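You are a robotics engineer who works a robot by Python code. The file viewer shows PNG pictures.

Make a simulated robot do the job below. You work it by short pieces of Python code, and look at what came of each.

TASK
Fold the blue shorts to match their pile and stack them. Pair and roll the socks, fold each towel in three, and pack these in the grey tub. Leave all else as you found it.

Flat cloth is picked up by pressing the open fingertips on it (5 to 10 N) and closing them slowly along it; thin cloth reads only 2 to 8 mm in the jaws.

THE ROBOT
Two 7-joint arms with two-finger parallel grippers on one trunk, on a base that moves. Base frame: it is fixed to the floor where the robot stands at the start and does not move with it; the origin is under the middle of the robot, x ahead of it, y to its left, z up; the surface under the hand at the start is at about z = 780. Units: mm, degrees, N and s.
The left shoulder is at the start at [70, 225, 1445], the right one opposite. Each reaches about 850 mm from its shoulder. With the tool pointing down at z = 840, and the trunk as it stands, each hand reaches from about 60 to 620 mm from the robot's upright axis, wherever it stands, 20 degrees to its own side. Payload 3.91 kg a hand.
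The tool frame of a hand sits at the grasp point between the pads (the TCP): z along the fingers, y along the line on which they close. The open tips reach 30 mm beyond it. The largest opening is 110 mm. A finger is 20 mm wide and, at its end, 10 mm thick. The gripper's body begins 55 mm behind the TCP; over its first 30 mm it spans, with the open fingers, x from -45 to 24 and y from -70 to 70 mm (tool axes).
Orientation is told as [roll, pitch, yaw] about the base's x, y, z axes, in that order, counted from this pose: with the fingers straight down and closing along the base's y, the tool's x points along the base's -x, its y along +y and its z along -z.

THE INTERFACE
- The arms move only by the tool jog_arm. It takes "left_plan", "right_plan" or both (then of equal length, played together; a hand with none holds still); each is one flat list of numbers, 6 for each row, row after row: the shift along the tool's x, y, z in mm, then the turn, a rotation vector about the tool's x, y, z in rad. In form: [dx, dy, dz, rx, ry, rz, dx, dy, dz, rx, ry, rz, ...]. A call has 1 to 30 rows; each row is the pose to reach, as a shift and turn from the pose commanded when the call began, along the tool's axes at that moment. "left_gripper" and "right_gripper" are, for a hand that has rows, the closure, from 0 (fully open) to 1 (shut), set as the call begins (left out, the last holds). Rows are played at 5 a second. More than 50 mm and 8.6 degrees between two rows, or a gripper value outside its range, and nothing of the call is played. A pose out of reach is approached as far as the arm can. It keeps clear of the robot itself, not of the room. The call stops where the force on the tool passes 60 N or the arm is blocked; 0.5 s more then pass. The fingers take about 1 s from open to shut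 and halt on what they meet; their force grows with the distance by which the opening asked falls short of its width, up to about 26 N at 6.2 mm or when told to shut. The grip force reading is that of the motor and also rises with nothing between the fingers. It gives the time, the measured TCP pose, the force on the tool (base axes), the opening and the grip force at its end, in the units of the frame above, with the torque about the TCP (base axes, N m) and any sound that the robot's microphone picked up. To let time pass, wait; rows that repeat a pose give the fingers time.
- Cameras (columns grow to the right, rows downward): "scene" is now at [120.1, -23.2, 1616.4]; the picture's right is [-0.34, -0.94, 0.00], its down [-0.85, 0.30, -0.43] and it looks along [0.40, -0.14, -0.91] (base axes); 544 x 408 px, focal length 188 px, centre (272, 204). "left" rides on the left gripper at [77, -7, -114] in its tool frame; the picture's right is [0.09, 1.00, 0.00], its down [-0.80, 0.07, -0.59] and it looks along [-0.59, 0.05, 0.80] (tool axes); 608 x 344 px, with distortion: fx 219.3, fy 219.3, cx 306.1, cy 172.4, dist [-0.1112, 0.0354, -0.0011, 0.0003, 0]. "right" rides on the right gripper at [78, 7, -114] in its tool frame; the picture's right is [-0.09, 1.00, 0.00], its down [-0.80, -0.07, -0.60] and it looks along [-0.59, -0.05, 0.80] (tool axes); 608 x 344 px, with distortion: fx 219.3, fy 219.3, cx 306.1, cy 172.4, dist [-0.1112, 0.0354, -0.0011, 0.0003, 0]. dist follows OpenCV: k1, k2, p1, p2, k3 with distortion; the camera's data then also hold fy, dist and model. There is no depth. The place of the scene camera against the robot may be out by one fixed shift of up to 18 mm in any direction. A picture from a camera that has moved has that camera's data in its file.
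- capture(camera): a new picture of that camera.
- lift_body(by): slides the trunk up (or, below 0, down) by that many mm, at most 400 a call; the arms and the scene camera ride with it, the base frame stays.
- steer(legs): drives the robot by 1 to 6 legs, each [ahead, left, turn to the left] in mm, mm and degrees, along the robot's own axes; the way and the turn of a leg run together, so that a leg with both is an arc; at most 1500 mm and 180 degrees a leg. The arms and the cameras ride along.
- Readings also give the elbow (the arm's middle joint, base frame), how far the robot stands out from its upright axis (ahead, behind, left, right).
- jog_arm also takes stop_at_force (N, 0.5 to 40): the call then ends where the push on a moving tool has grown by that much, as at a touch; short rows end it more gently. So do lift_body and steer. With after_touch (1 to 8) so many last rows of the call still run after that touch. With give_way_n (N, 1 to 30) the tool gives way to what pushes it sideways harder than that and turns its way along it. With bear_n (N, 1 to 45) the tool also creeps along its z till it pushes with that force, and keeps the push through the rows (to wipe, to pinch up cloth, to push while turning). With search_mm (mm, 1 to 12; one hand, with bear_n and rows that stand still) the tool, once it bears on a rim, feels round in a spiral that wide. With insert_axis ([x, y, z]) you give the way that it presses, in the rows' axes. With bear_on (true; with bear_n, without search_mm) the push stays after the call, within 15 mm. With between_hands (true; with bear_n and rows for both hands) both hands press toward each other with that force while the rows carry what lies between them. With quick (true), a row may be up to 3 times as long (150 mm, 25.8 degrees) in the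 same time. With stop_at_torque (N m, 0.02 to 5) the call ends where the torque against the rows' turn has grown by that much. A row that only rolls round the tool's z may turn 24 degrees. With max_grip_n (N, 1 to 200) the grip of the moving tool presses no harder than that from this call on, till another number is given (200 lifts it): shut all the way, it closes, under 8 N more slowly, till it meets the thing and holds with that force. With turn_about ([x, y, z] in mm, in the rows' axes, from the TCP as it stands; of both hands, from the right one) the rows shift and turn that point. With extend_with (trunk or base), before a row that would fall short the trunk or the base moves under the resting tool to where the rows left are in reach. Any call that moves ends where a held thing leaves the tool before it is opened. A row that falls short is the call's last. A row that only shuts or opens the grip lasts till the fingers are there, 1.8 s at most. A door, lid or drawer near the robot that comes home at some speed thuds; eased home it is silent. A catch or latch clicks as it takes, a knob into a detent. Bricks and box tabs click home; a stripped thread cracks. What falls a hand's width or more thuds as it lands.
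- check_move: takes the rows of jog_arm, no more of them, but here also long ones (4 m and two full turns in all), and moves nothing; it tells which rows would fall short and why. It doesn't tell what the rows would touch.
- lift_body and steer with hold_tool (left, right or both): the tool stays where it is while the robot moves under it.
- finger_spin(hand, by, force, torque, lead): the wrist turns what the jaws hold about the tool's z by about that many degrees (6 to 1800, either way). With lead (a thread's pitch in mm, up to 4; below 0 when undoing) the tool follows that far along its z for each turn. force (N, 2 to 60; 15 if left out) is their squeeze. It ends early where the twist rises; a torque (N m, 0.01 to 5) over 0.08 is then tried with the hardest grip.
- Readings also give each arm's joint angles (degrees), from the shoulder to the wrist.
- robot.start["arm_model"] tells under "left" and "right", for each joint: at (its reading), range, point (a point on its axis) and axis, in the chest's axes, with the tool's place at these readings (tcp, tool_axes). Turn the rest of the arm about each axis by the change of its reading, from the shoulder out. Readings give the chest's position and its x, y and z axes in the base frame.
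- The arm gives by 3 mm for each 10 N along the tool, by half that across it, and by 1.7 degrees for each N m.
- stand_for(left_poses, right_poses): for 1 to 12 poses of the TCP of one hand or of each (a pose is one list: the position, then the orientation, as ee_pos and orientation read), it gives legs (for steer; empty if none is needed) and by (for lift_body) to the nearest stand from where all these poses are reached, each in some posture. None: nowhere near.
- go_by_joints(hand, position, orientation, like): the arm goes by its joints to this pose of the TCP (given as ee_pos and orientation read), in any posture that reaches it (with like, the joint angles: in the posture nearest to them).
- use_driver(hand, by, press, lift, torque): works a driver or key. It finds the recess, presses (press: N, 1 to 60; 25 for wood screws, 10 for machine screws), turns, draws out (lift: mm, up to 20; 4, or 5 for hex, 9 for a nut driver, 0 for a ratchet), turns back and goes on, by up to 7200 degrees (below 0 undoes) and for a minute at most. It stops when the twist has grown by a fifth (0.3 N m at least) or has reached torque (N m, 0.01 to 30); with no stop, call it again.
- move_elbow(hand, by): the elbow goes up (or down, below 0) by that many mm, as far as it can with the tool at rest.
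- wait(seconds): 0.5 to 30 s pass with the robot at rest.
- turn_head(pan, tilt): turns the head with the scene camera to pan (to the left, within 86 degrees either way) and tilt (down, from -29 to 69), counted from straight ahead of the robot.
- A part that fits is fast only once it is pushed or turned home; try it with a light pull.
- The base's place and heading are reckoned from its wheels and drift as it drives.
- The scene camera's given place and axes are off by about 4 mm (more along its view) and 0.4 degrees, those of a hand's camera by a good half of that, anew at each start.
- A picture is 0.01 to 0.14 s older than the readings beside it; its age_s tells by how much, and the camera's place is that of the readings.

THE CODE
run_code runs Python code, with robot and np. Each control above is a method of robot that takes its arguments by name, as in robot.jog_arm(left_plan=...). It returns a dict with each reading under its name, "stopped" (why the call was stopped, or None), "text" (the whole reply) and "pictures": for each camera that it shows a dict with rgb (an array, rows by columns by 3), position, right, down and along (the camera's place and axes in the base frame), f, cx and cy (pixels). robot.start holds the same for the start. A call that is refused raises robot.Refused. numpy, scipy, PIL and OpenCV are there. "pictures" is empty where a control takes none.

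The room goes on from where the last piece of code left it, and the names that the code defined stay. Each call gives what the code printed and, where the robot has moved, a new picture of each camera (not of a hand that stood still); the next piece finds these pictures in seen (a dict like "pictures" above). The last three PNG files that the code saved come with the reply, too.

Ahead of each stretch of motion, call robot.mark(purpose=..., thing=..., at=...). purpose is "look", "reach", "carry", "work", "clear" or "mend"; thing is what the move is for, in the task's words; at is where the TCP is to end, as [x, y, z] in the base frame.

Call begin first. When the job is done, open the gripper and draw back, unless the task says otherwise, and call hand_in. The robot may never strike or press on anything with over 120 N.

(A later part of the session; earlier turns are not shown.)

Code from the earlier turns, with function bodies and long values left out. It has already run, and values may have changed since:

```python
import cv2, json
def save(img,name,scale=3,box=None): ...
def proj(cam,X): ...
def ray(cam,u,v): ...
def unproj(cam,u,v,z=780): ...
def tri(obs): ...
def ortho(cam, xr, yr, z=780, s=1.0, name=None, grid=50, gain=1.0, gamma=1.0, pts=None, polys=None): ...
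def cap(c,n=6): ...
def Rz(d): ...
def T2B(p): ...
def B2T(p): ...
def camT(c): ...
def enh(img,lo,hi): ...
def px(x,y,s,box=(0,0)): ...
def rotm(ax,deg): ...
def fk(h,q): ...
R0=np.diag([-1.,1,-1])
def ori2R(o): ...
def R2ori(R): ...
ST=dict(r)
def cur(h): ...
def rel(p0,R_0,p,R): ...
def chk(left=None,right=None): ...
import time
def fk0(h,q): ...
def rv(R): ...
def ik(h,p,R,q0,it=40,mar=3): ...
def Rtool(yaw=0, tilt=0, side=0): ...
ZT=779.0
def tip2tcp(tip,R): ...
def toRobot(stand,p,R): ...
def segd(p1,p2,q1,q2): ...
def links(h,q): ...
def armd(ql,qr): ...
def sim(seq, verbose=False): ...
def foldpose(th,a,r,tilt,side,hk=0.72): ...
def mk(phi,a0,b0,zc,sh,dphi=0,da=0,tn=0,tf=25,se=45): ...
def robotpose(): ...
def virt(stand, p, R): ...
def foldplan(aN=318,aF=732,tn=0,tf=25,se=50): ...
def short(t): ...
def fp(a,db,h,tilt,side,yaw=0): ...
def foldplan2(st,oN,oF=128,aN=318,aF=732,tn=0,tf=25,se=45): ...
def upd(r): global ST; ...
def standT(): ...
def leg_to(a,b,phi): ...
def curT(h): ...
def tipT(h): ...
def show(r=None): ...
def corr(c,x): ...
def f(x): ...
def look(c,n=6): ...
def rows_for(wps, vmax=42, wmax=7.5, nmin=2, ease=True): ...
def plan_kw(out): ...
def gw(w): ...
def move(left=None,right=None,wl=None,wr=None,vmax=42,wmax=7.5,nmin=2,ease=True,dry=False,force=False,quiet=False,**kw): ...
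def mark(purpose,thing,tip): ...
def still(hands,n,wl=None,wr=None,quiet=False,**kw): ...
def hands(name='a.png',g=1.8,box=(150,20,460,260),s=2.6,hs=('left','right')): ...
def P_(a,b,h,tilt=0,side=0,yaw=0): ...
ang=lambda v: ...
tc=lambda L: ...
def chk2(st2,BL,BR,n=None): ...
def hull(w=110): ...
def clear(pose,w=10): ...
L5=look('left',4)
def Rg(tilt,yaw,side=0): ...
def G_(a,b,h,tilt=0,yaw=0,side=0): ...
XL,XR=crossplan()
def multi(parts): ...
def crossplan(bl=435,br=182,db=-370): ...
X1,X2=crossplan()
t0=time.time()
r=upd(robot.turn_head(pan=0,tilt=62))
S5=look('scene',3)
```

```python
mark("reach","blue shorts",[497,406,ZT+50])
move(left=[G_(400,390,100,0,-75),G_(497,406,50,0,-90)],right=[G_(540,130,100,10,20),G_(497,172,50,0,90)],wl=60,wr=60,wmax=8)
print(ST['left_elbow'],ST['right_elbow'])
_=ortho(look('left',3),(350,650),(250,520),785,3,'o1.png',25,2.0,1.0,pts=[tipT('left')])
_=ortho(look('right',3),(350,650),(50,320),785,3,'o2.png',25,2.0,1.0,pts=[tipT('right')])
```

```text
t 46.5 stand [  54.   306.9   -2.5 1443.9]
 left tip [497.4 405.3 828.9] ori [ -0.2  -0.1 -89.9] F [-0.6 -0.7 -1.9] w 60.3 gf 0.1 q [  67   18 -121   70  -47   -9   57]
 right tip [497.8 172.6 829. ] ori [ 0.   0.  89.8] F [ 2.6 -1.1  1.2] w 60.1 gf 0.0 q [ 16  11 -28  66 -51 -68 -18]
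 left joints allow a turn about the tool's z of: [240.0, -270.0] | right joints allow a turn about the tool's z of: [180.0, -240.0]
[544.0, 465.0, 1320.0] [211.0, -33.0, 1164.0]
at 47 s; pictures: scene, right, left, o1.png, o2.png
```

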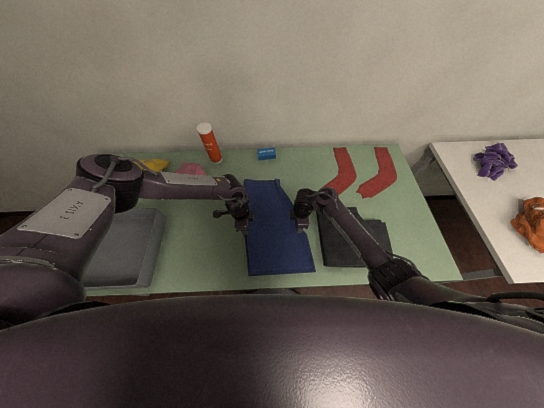

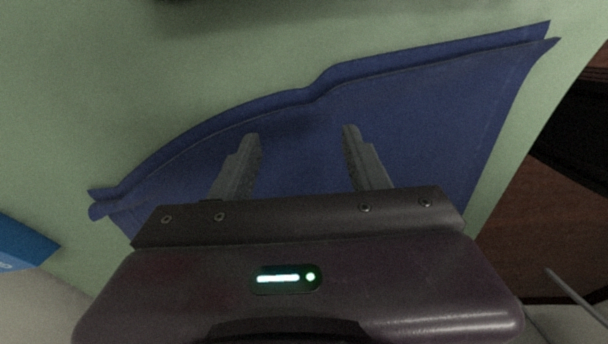

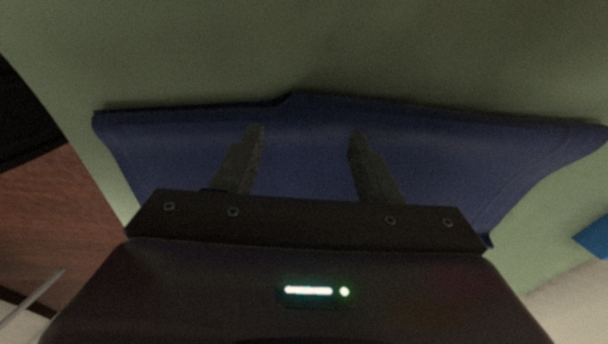

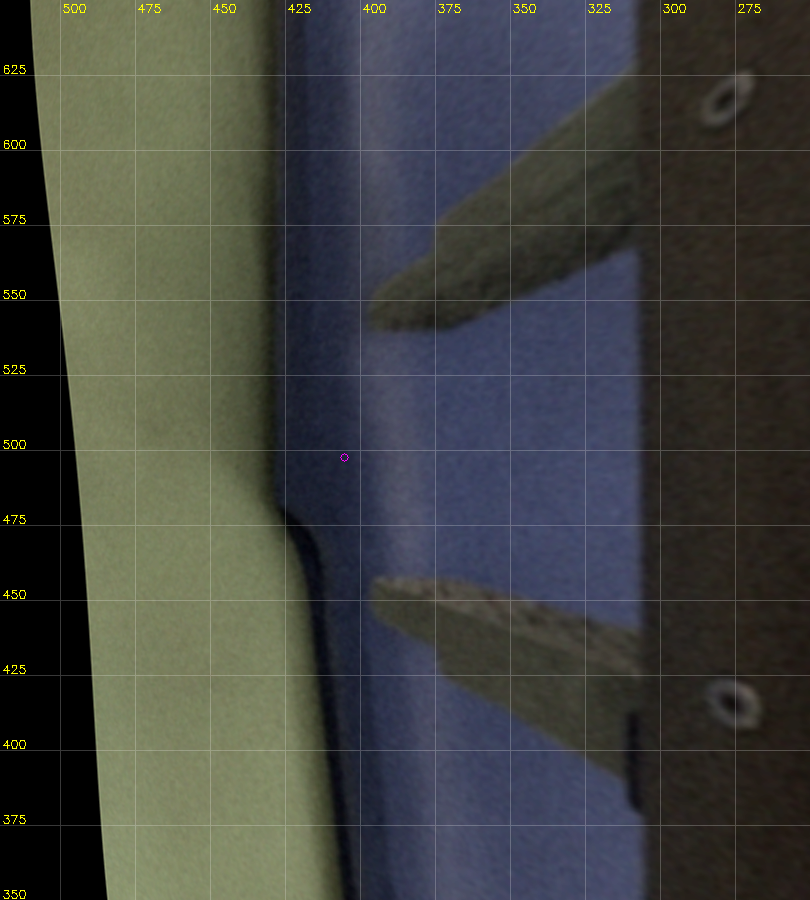

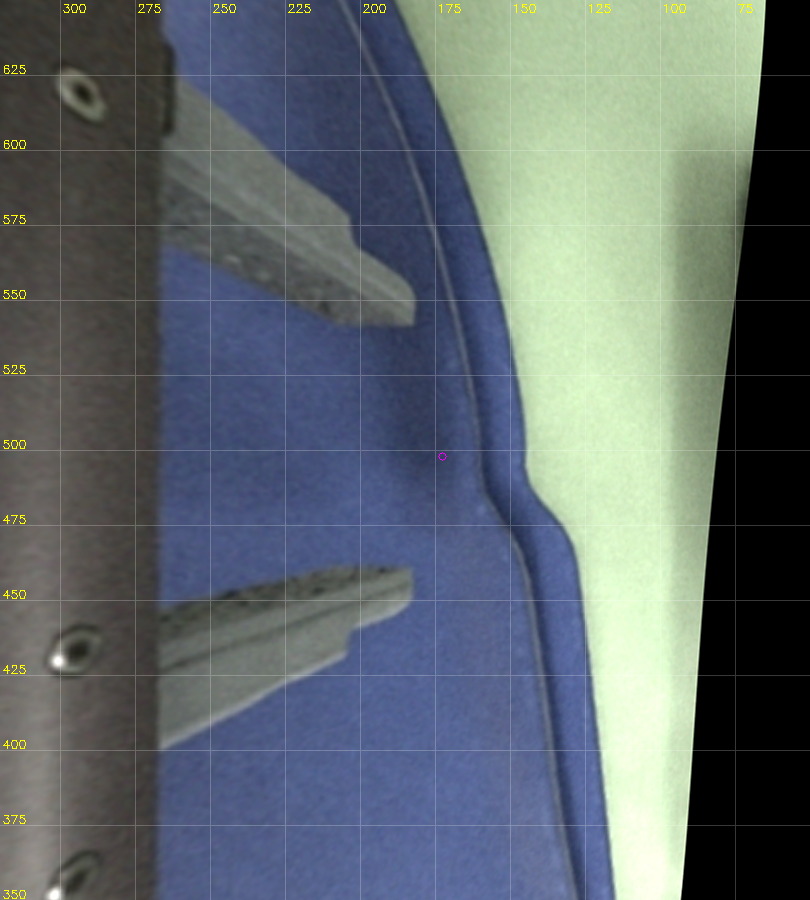

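```python
X1,X2=crossplan(406,170,-355)
print(multi([(standT(),*X1),((55,-55,0,1444),*X2)]))
mark("reach","blue shorts",[497,406,ZT])
t0=time.time()
move(left=[G_(498,405,14,0,-90)],right=[G_(498,171,12,0,90)],vmax=25,quiet=True)
r=still(['left','right'],4,bear_n=9)
r=still(['left','right'],8,wl=0,wr=0,bear_n=9,max_grip_n=25)
print(time.time()-t0)
hands(box=(100,20,520,260),s=1.9)
```

```text
every row is in reach
t 48.6 stand [  53.9  306.8   -2.5 1444.1]
 left tip [497.9 404.3 785.7] ori [  0.1  -0.1 -89.9] F [0.1 0.3 2.3] w 60.5 gf 0.2 q [  61   14 -122   59  -43   -7   54]
 right tip [497.9 170.3 784.3] ori [ 0.2  0.1 90.4] F [-0.1 -0.2  7.9] w 60.3 gf 0.6 q [ 20  11 -36  56 -42 -59 -24]
 left joints allow a turn about the tool's z of: [240.0, -260.0] | right joints allow a turn about the tool's z of: [140.0, -240.0]
t 52.6 stand [  54.   306.9   -2.5 1444.1]
 left tip [498.7 403.5 784.4] ori [  0.1   0.  -89.8] F [ 0.1 -2.2  7.9] w 7.5 gf 22.4 q [  60   13 -122   58  -43   -6   53]
 right tip [498.4 171.9 784.1] ori [-0.4 -0.3 90.4] F [-0.7  2.   9.2] w 11.2 gf 26.6 q [ 20  11 -36  56 -41 -59 -24]
 left joints allow a turn about the tool's z of: [240.0, -260.0] | right joints allow a turn about the tool's z of: [140.0, -240.0]
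120.64944100379944
at 53 s; pictures: scene, right, left, a.png
```

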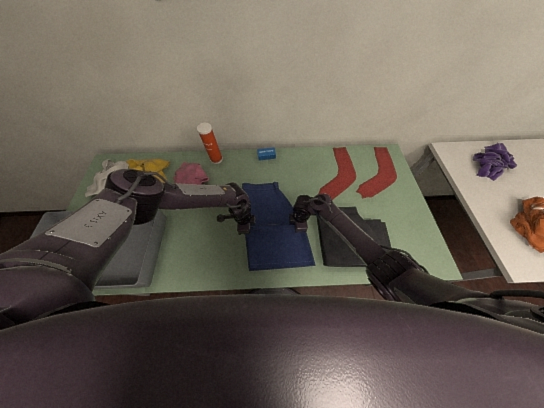

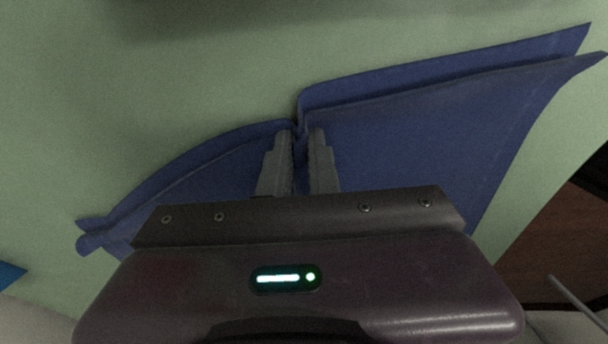

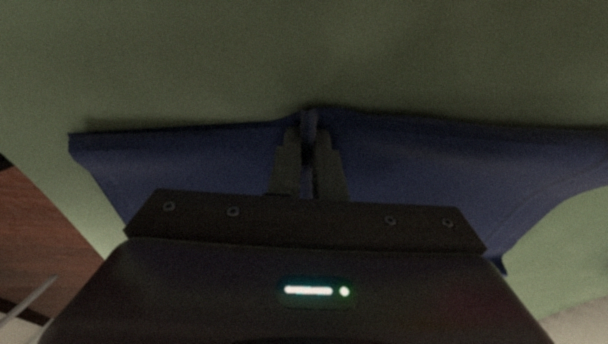

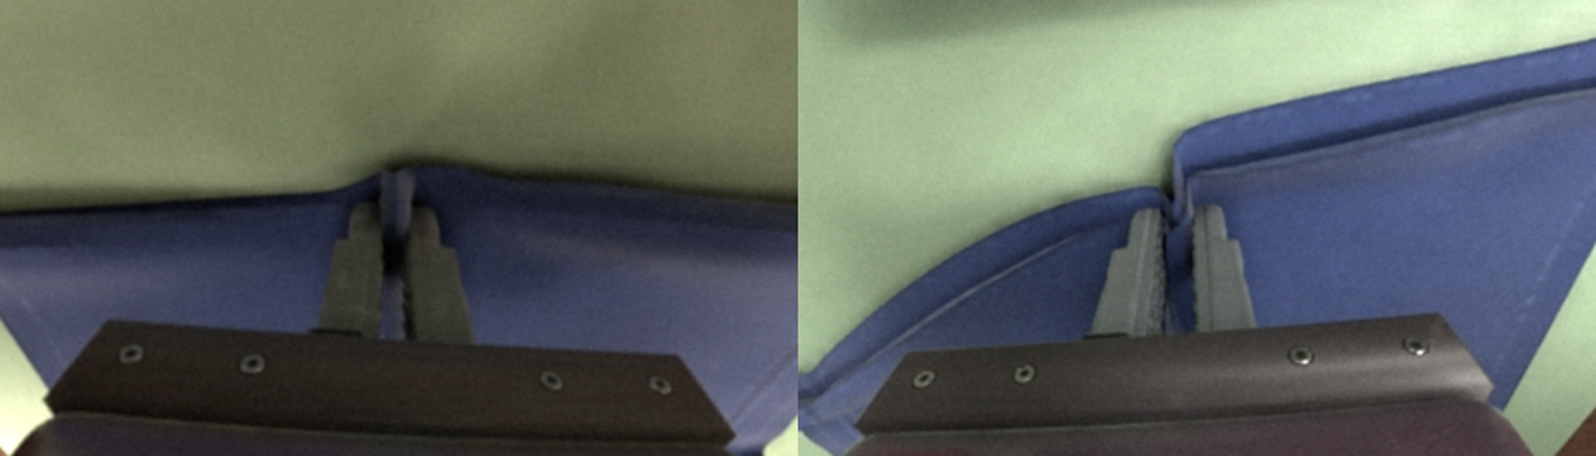

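```python
mark("carry","blue shorts",[540,404,ZT+290])
t0=time.time()
move(left=[G_(500,404,60,0,-90),G_(505,404,130,6,-90)],right=[G_(500,171,60,0,90),G_(505,171,130,6,90)],vmax=32,max_grip_n=200)
print(time.time()-t0)
```

```text
t 54.6 stand [  53.9  306.9   -2.5 1443.9]
 left tip [504.1 405.3 905.5] ori [  5.9   0.1 -90.4] F [-1.1 -2.2 -1.3] w 7.0 gf 22.4 q [  75   26 -118   89  -52  -18   63]
 right tip [504.9 170.  904.4] ori [-5.7  0.2 90. ] F [ 1.1  1.  -1.6] w 10.8 gf 25.3 q [ 11  10 -19  83 -64 -78 -11]
 left joints allow a turn about the tool's z of: [250.0, -300.0] | right joints allow a turn about the tool's z of: [260.0, -250.0]
43.400646924972534
at 55 s; pictures: scene, right, left
```

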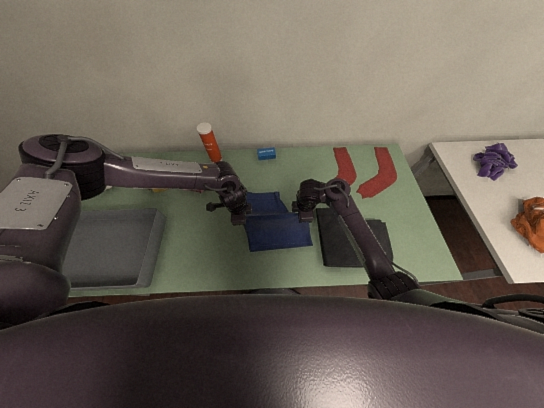

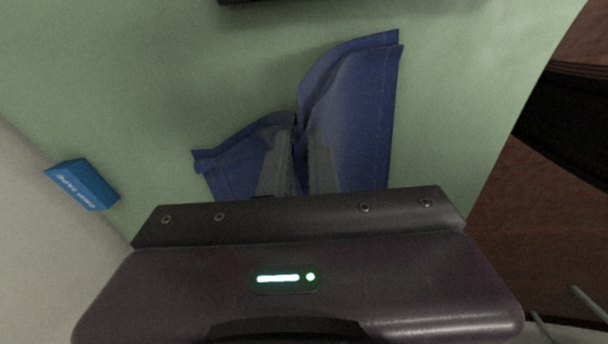

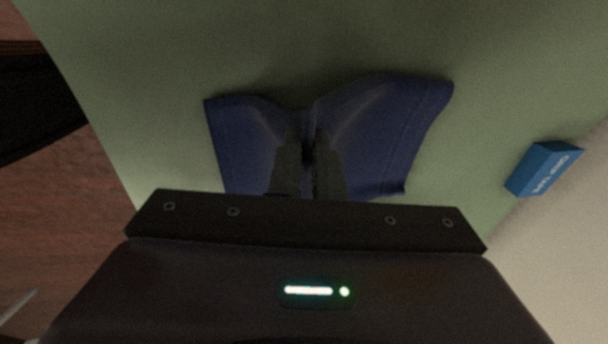

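```python
t0=time.time()
mark("carry","blue shorts",[570,45,ZT+290])
move(left=[G_(525,405,215,14,-90),G_(560,405,292,24,-90)],right=[G_(525,170,215,14,90),G_(560,170,292,24,90)],vmax=32)
st=standT()
r=upd(robot.steer(legs=[leg_to(st[0]+10,st[1]-355,st[2])]));show(r)
print(time.time()-t0)
S6=look('scene',2)
_=ortho(S6,(220,1050),(-550,450),799,1.3,'o0.png',50,1.8,1.0)
_=ortho(look('left',2),(250,750),(-350,250),799,2,'o1.png',25,2.0,1.0,pts=[tipT('left'),tipT('right')])
_=ortho(look('right',2),(250,750),(-350,250),799,2,'o2.png',25,2.0,1.0,pts=[tipT('left'),tipT('right')])
```

```text
t 56.9 stand [  54.   306.9   -2.5 1441.5]
 left tip [ 560.2  405.6 1070.6] ori [ 24.1   0.1 -90.1] F [-0.4 -1.1 -0.1] w 7.0 gf 21.4 q [  93   35 -112  111  -64  -29   75]
 right tip [ 560.1  170.1 1070.8] ori [-23.8   0.3  89.9] F [ 1.1 -1.3 -4.5] w 7.5 gf 16.9 q [  8  -5  -4 108 -67 -95 -23]
 left joints allow a turn about the tool's z of: [260.0, -110.0] | right joints allow a turn about the tool's z of: [300.0, -160.0]
t 59.8 stand [  61.5  -55.4   -2.  1441.6]
 left tip [ 567.2   49.7 1070.5] ori [ 24.1   0.  -89.7] F [ 0.9 -0.7 -0.7] w 7.0 gf 21.7 q [  93   35 -112  111  -64  -29   75]
 right tip [ 568.7 -185.6 1071. ] ori [-23.8   0.4  90.2] F [ 1.5 -0.1 -3.6] w 7.5 gf 16.6 q [  8  -5  -4 108 -67 -95 -23]
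92.54263949394226
at 63 s; pictures: scene, right, left, o0.png, o1.png, o2.png
```

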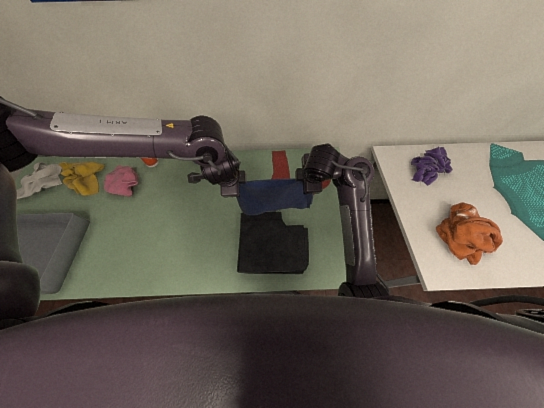

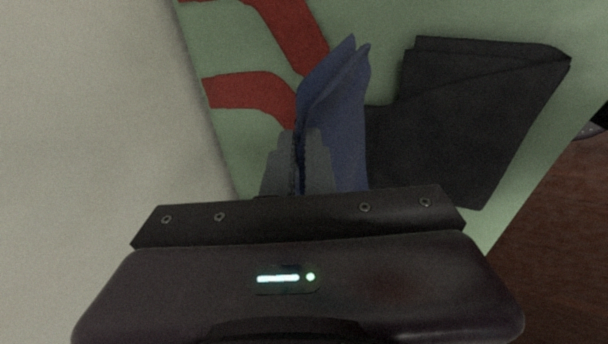

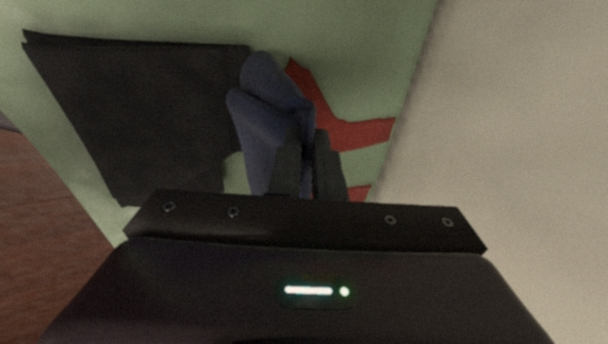

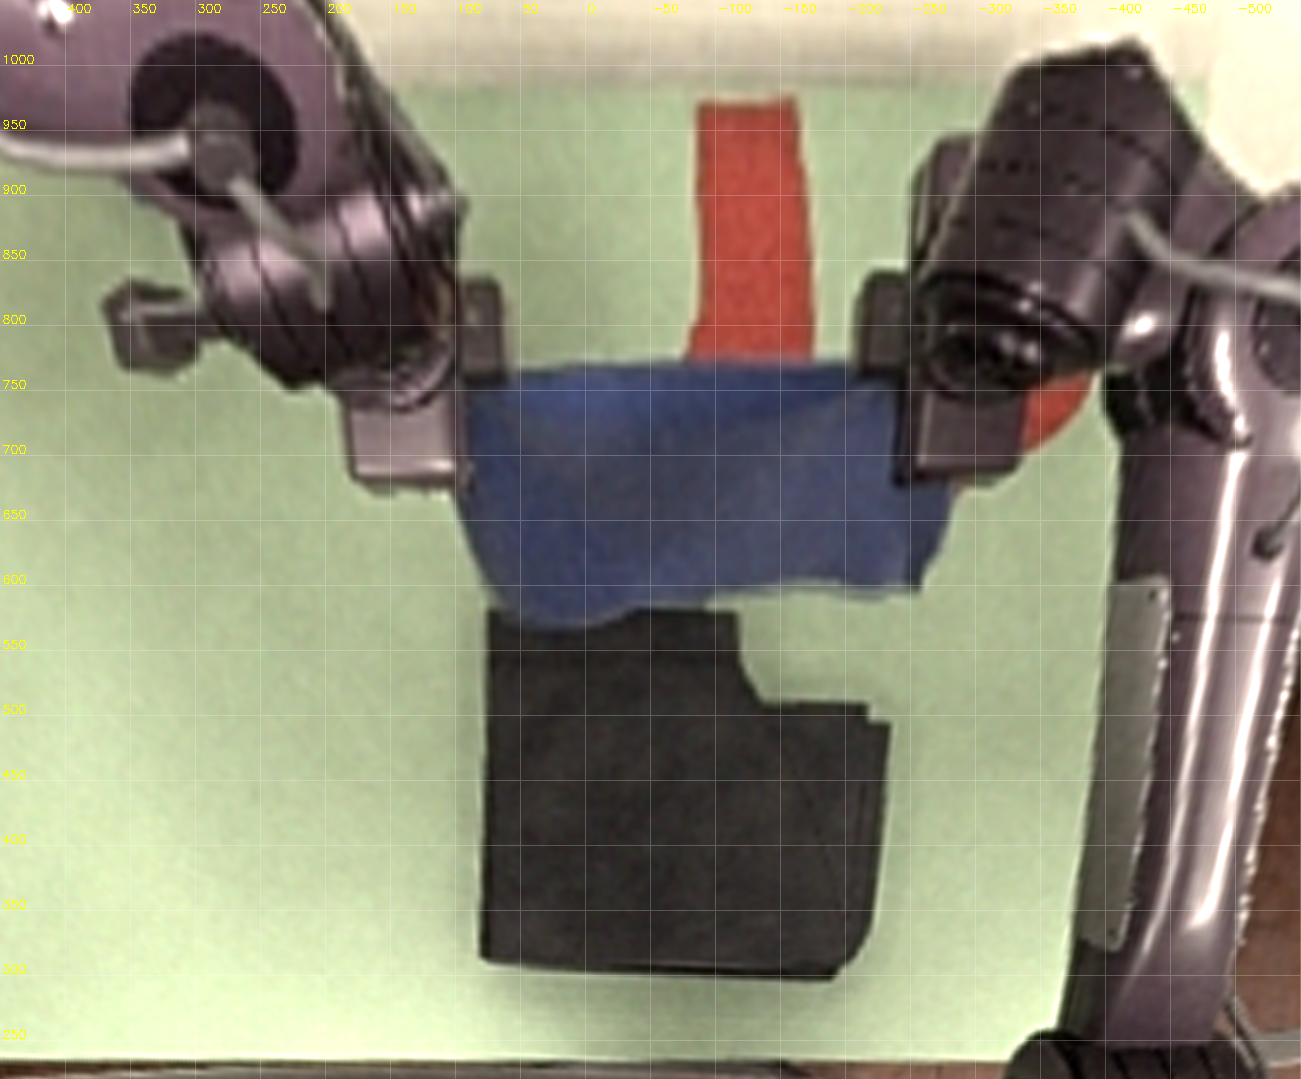

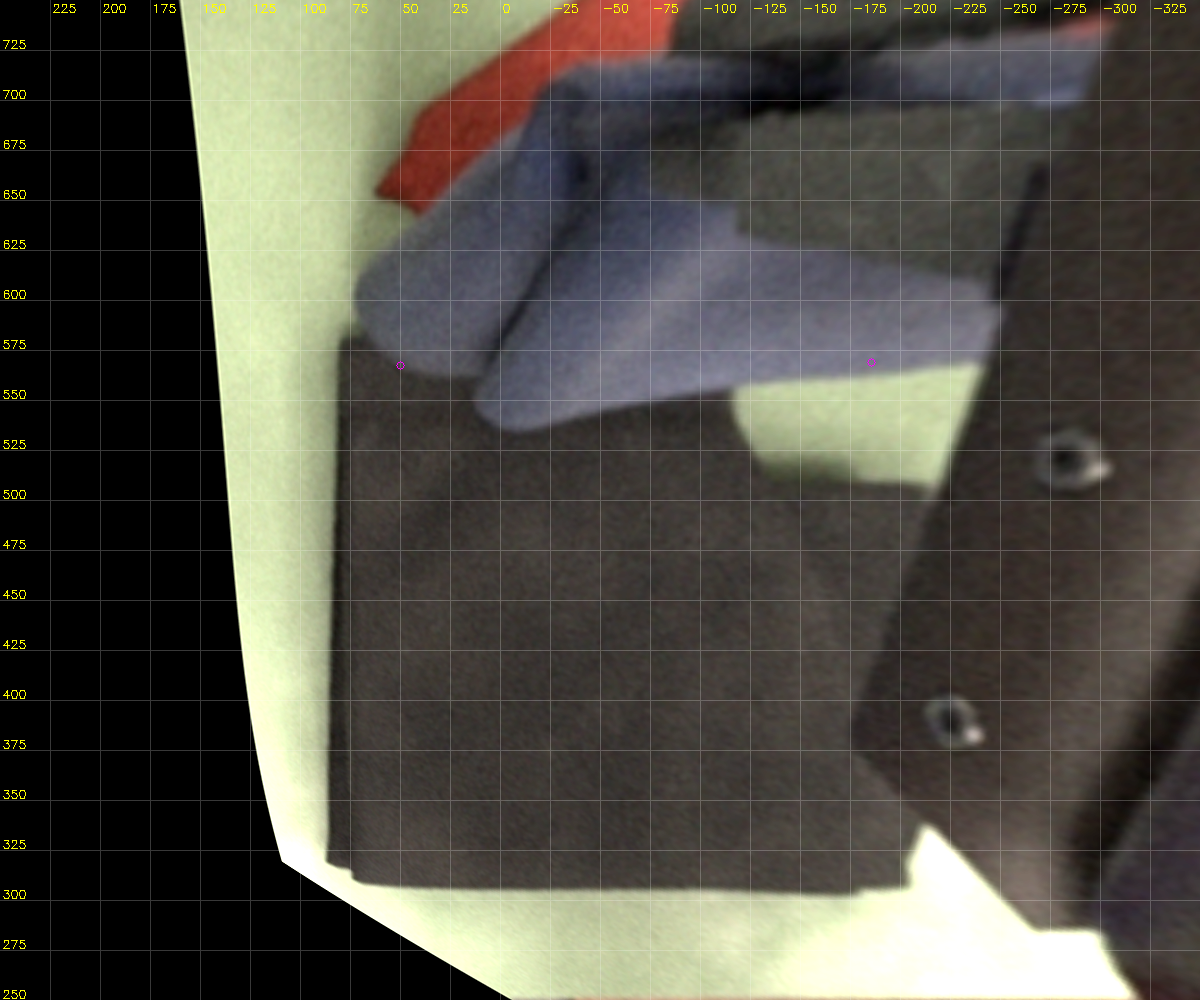

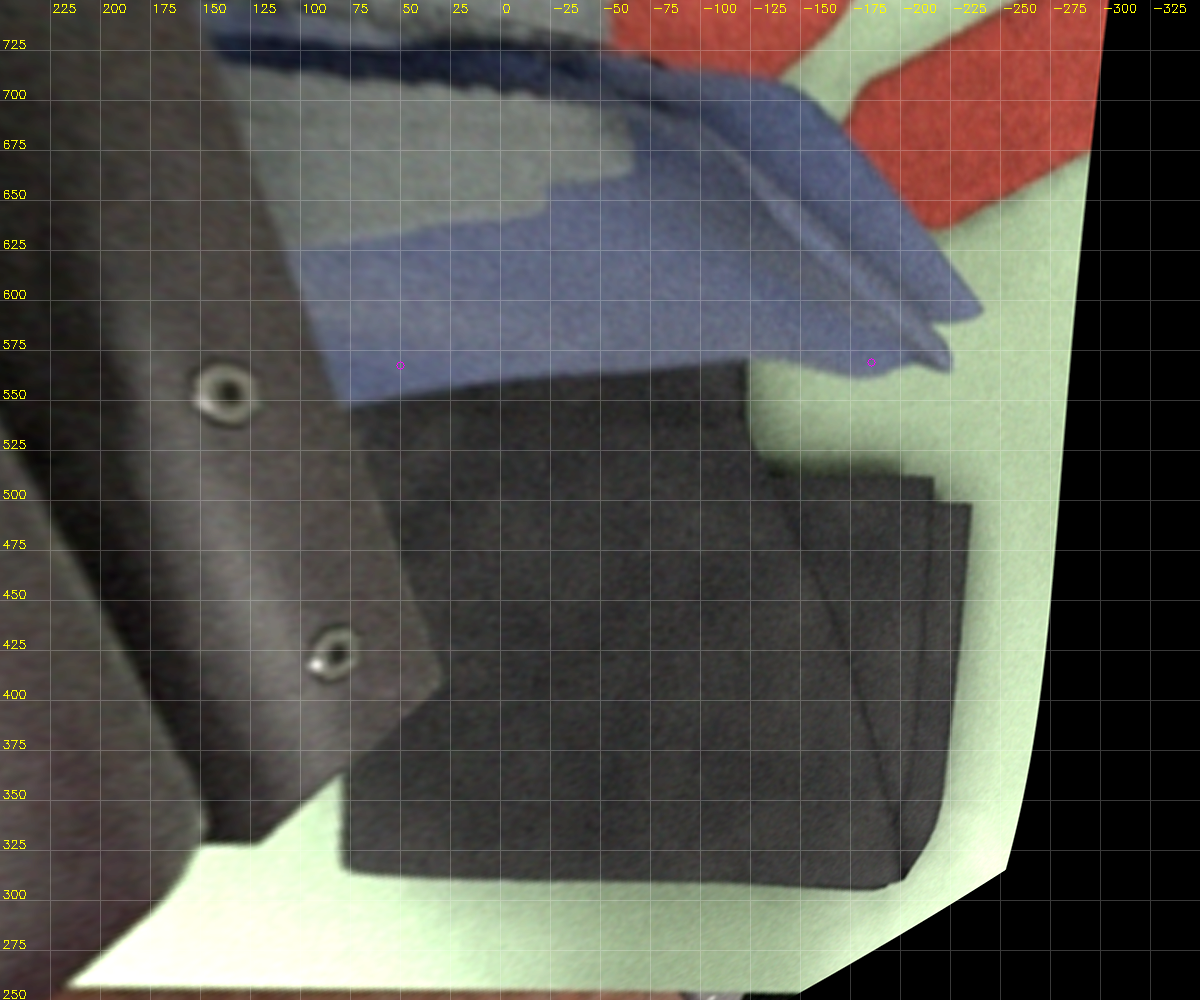

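```python
t0=time.time()
S=[(598,285,25),(592,262,26),(535,200,30),(470,138,38),(405,80,47),(360,46,53),(339,36,55)]
YL=[G_(a,53,h,t,-90) for a,h,t in S];YR=[G_(a-2,-182,h,t,90) for a,h,t in S]
print(clear(YL[-1]),clear(G_(335,53,41,55,-90),26))
mark("carry","blue shorts",YL[-1][0])
move(left=YL,right=YR,vmax=26)
print(time.time()-t0)
_=ortho(look('scene',2),(220,750),(-350,250),805,2,'o0.png',50,1.8,1.0)
hands(box=(50,0,570,260),s=1.5)
```

```text
(27, 25) (32, 24)
t 66.8 stand [  61.7  -55.9   -2.  1442.3]
 left tip [339.8  50.4 820. ] ori [ 56.   -0.2 -90. ] F [ 3.9 -1.4 15.7] w 7.0 gf 21.8 q [  14   21 -124   70   84  -46  -32]
 right tip [ 338.4 -183.4  820.2] ori [-56.   -0.5  89.7] F [ 3.4  0.  13.7] w 7.7 gf 17.1 q [   9   26 -112   74   77  -34  -36]
 left joints allow a turn about the tool's z of: [140.0, -260.0] | right joints allow a turn about the tool's z of: [270.0, -150.0]
112.3851809501648
at 67 s; pictures: scene, right, left, o0.png, a.png
```

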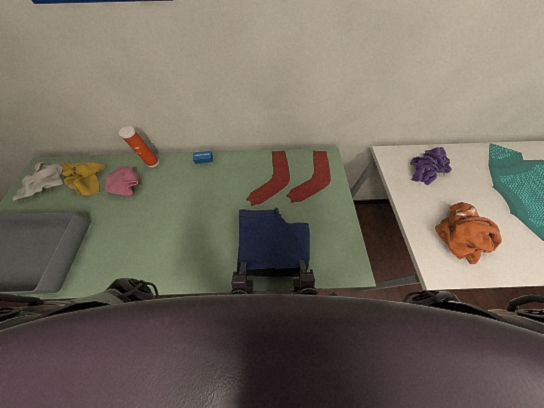

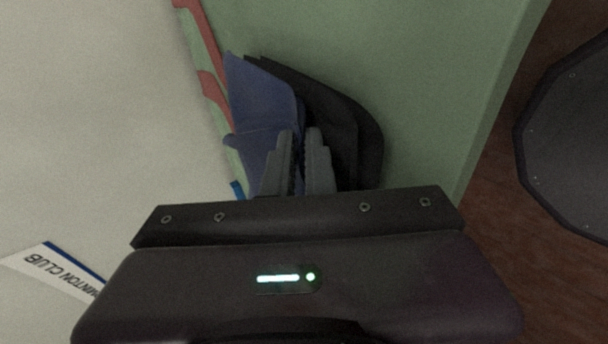

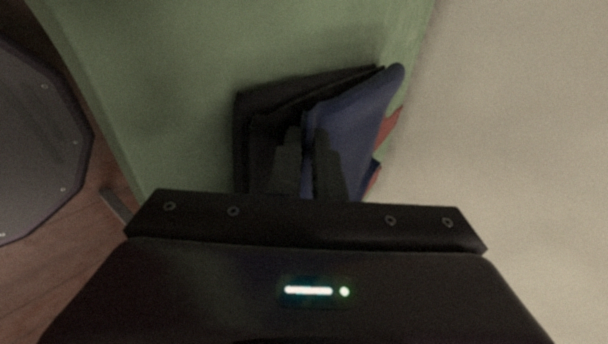

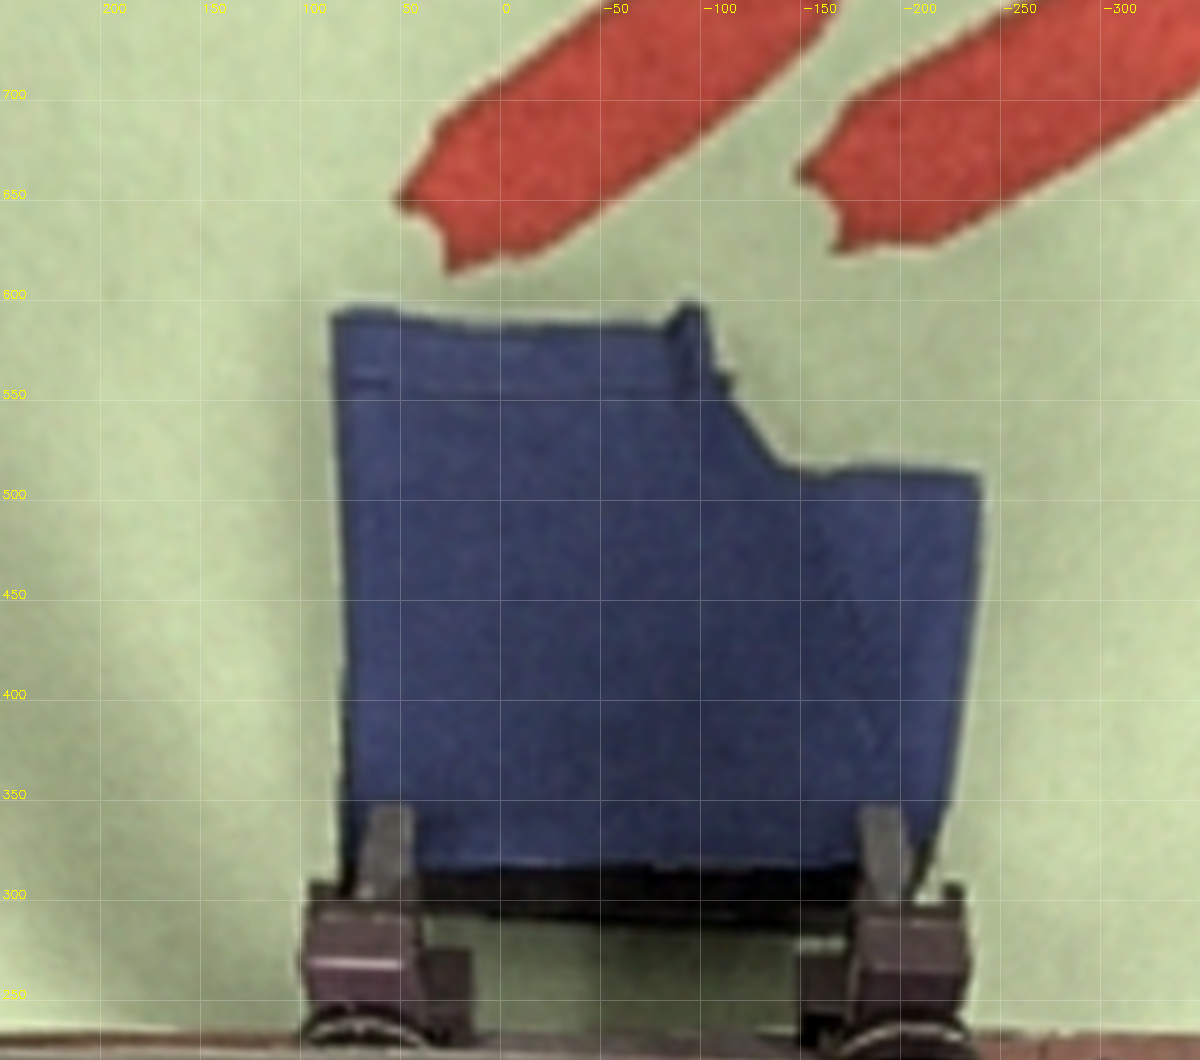

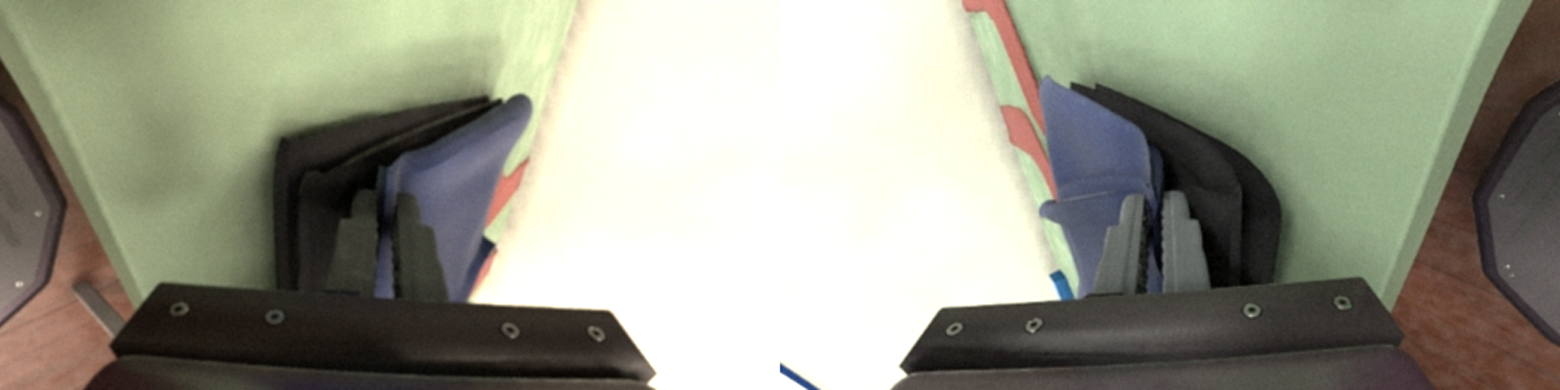

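```python
t0=time.time()
mark("clear","blue shorts",[285,50,ZT+120])
move(left=[G_(335,51,52,55,-90)],right=[G_(333,-183,52,55,90)],vmax=12,quiet=True)
S=[(333,56,55),(318,66,52),(295,88,45),(290,130,35)]
move(left=[G_(a,51,h,t,-90) for a,h,t in S],right=[G_(a-2,-183,h,t,90) for a,h,t in S],wl=26,wr=26,vmax=18)
print(time.time()-t0)
S7=look('scene',4)
_=ortho(S7,(220,1050),(-550,250),800,1.5,'o0.png',50,1.8,1.0)
hands(box=(50,0,570,260),s=1.5)
```

```text
t 71.1 stand [  61.6  -55.9   -2.  1441.1]
 left tip [290.   51.5 908.4] ori [ 34.9  -0.1 -89.8] F [ 0.2 -1.  -0.3] w 26.0 gf 0.1 q [ -7  39 -91 114  76 -46 -67]
 right tip [ 288.5 -182.7  908.1] ori [-34.8   0.1  89.9] F [ 0.6 -0.4 -1.9] w 26.4 gf 0.0 q [ -2  43 -94 115  71 -47 -64]
 left joints allow a turn about the tool's z of: [110.0, -280.0] | right joints allow a turn about the tool's z of: [280.0, -120.0]
65.69242238998413
at 71 s; pictures: scene, right, left, o0.png, a.png
```

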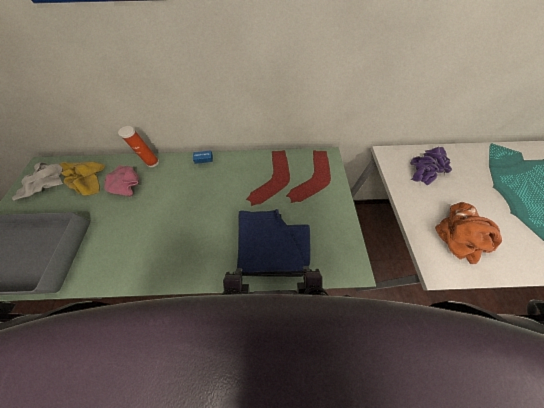

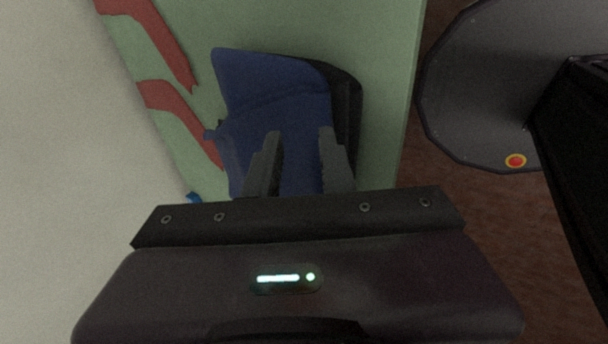

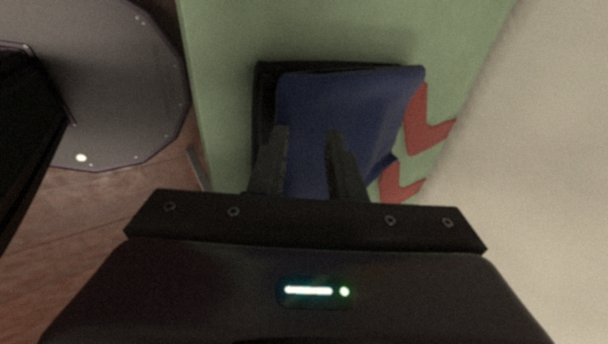

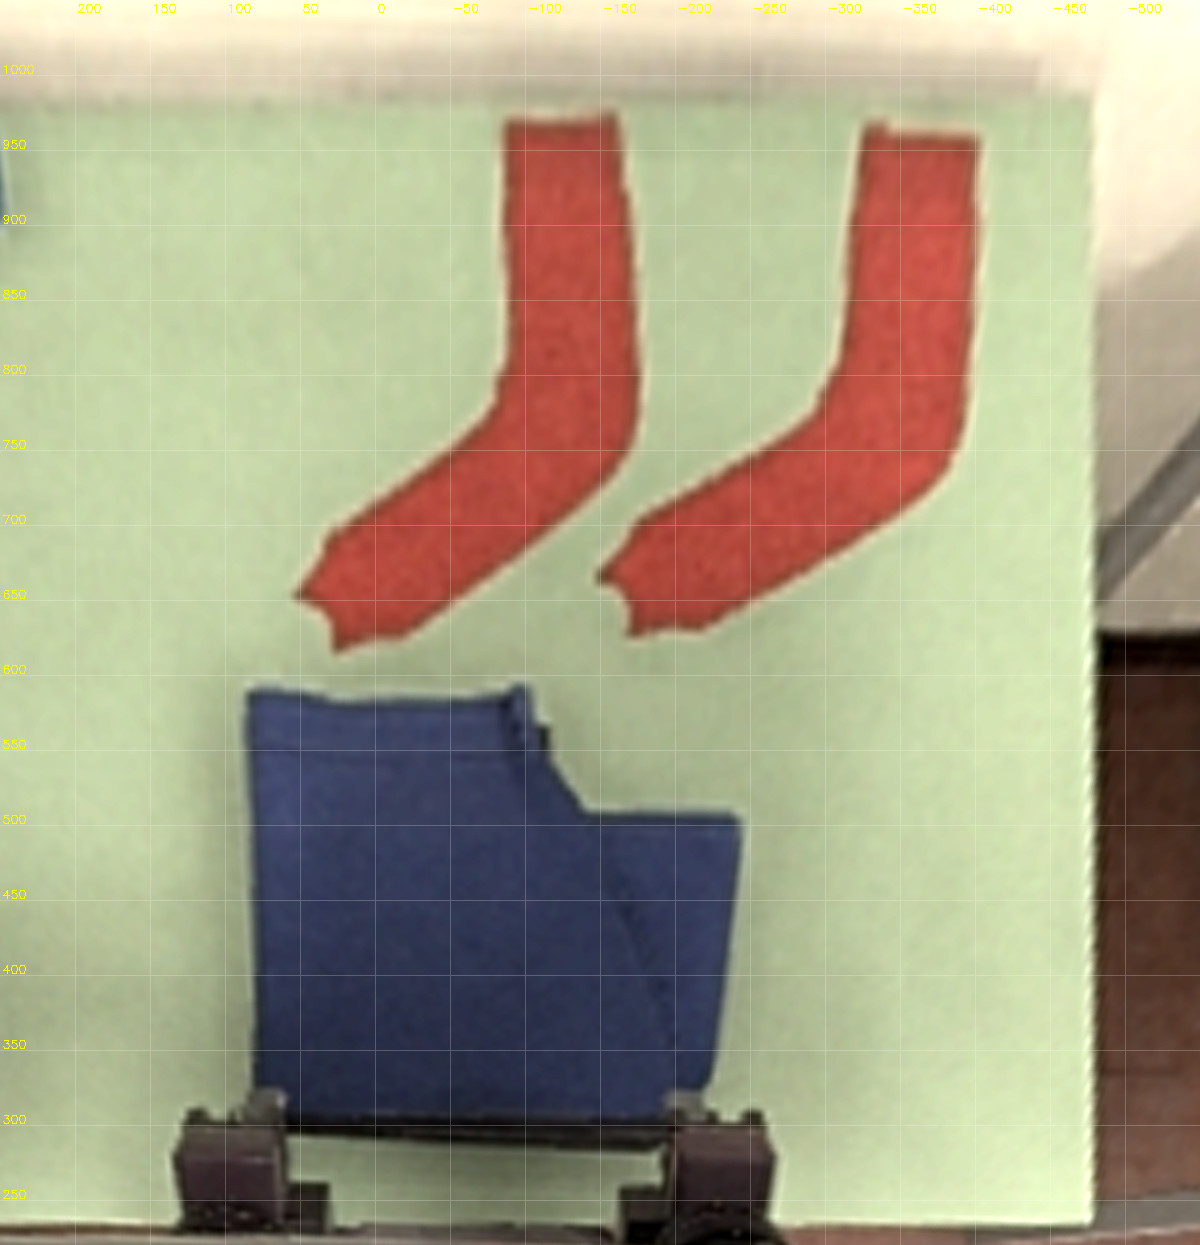

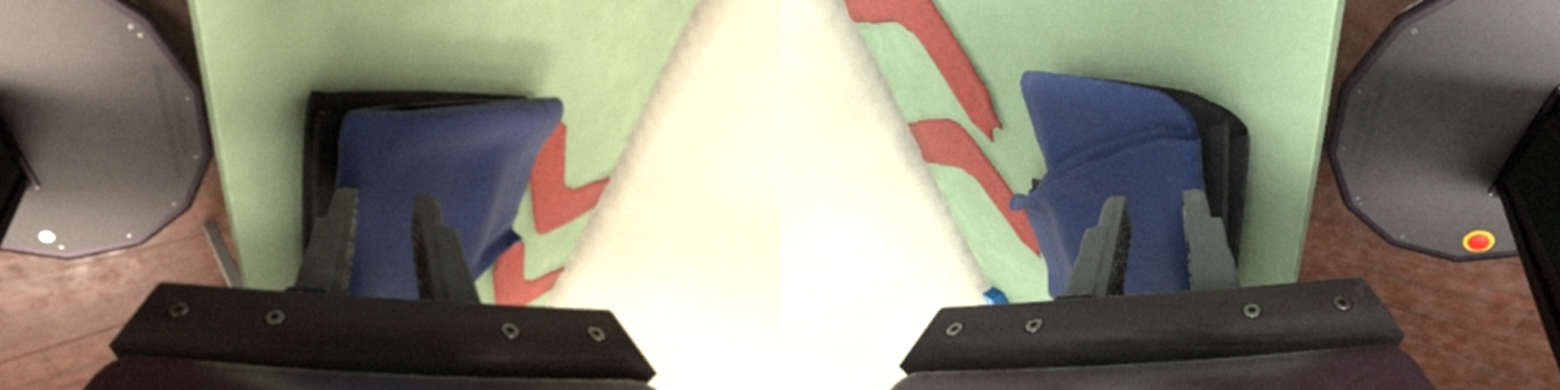

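```python
def redmask(im):
    f=im.astype(float);return ((f[...,0]>1.35*f[...,1])&(f[...,0]>1.35*f[...,2])&(f[...,0]>50))
def maskpts(m,xr,yr,s):
    r_,c_=np.nonzero(m);return np.c_[xr[1]-r_/s,yr[1]-c_/s]
xr,yr=(600,1050),(-480,120)
im=ortho(S7,xr,yr,783,2,'o0.png',25,1.5,1.0)
n,lab=cv2.connectedComponents(redmask(im).astype(np.uint8))
comps=sorted([maskpts(lab==i,xr,yr,2) for i in range(1,n) if (lab==i).sum()>2000],key=lambda p:-p[:,1].mean())
for p in comps: print(len(p)/4,p.mean(0))
from scipy.spatial import cKDTree
def icp(A,B):
    th=0;t=B.mean(0)-A.mean(0);c=A.mean(0);tb=cKDTree(B);best=None
    def cost(x):
        M=Rz(x[0])[:2,:2];Q=(A[::7]-c)@M.T+c+x[1:];return tb.query(Q)[0]
    from scipy.optimize import minimize
    s=minimize(lambda x:np.mean(cost(x)**2),np.r_[5,t],method='Nelder-Mead');x=s.x
    return (lambda p:Rz(x[0])[:2,:2]@(np.asarray(p,float)-c)+c+x[1:]),x,s.fun
m21,x,e=icp(comps[1],comps[0]);print(x,e)
Lc=look('left',3);Rc=look('right',3)
print('leg foot',unproj(Lc,192,148,0),unproj(Lc,207,185,0), 'base edge',[np.round(unproj(Lc,u,v,z)-np.r_[standT()[:2],0]) for u,v,z in [(188,90,250),(110,168,250)]])
print('skirting',[unproj(S7,u,v,0).round() for u,v in [(370,205),(385,204)]],[unproj(S7,u,v,80).round() for u,v in [(370,200),(385,199)]])
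save(enh(S7['rgb'],0,160),'s1.png',8,(320,130,440,300))
```

```text
35050.75 [795.49254652 -92.66412274]
35412.25 [ 791.58225967 -313.57132419]
[  6.93829361   3.68692562 221.27200715] 0.04927045284625018
leg foot [ 300.53805553 -435.52351898    0.        ] [ 3.30397403e+02 -6.80369660e+02 -1.13686838e-13] base edge [array([241., -35., 250.]), array([ -42., -246.,  250.])]
skirting [array([  999., -1043.,     0.]), array([ 1005., -1192.,     0.])] [array([ 1011., -1009.,    80.]), array([ 1017., -1153.,    80.])]
at 71 s; pictures: o0.png, s1.png
```

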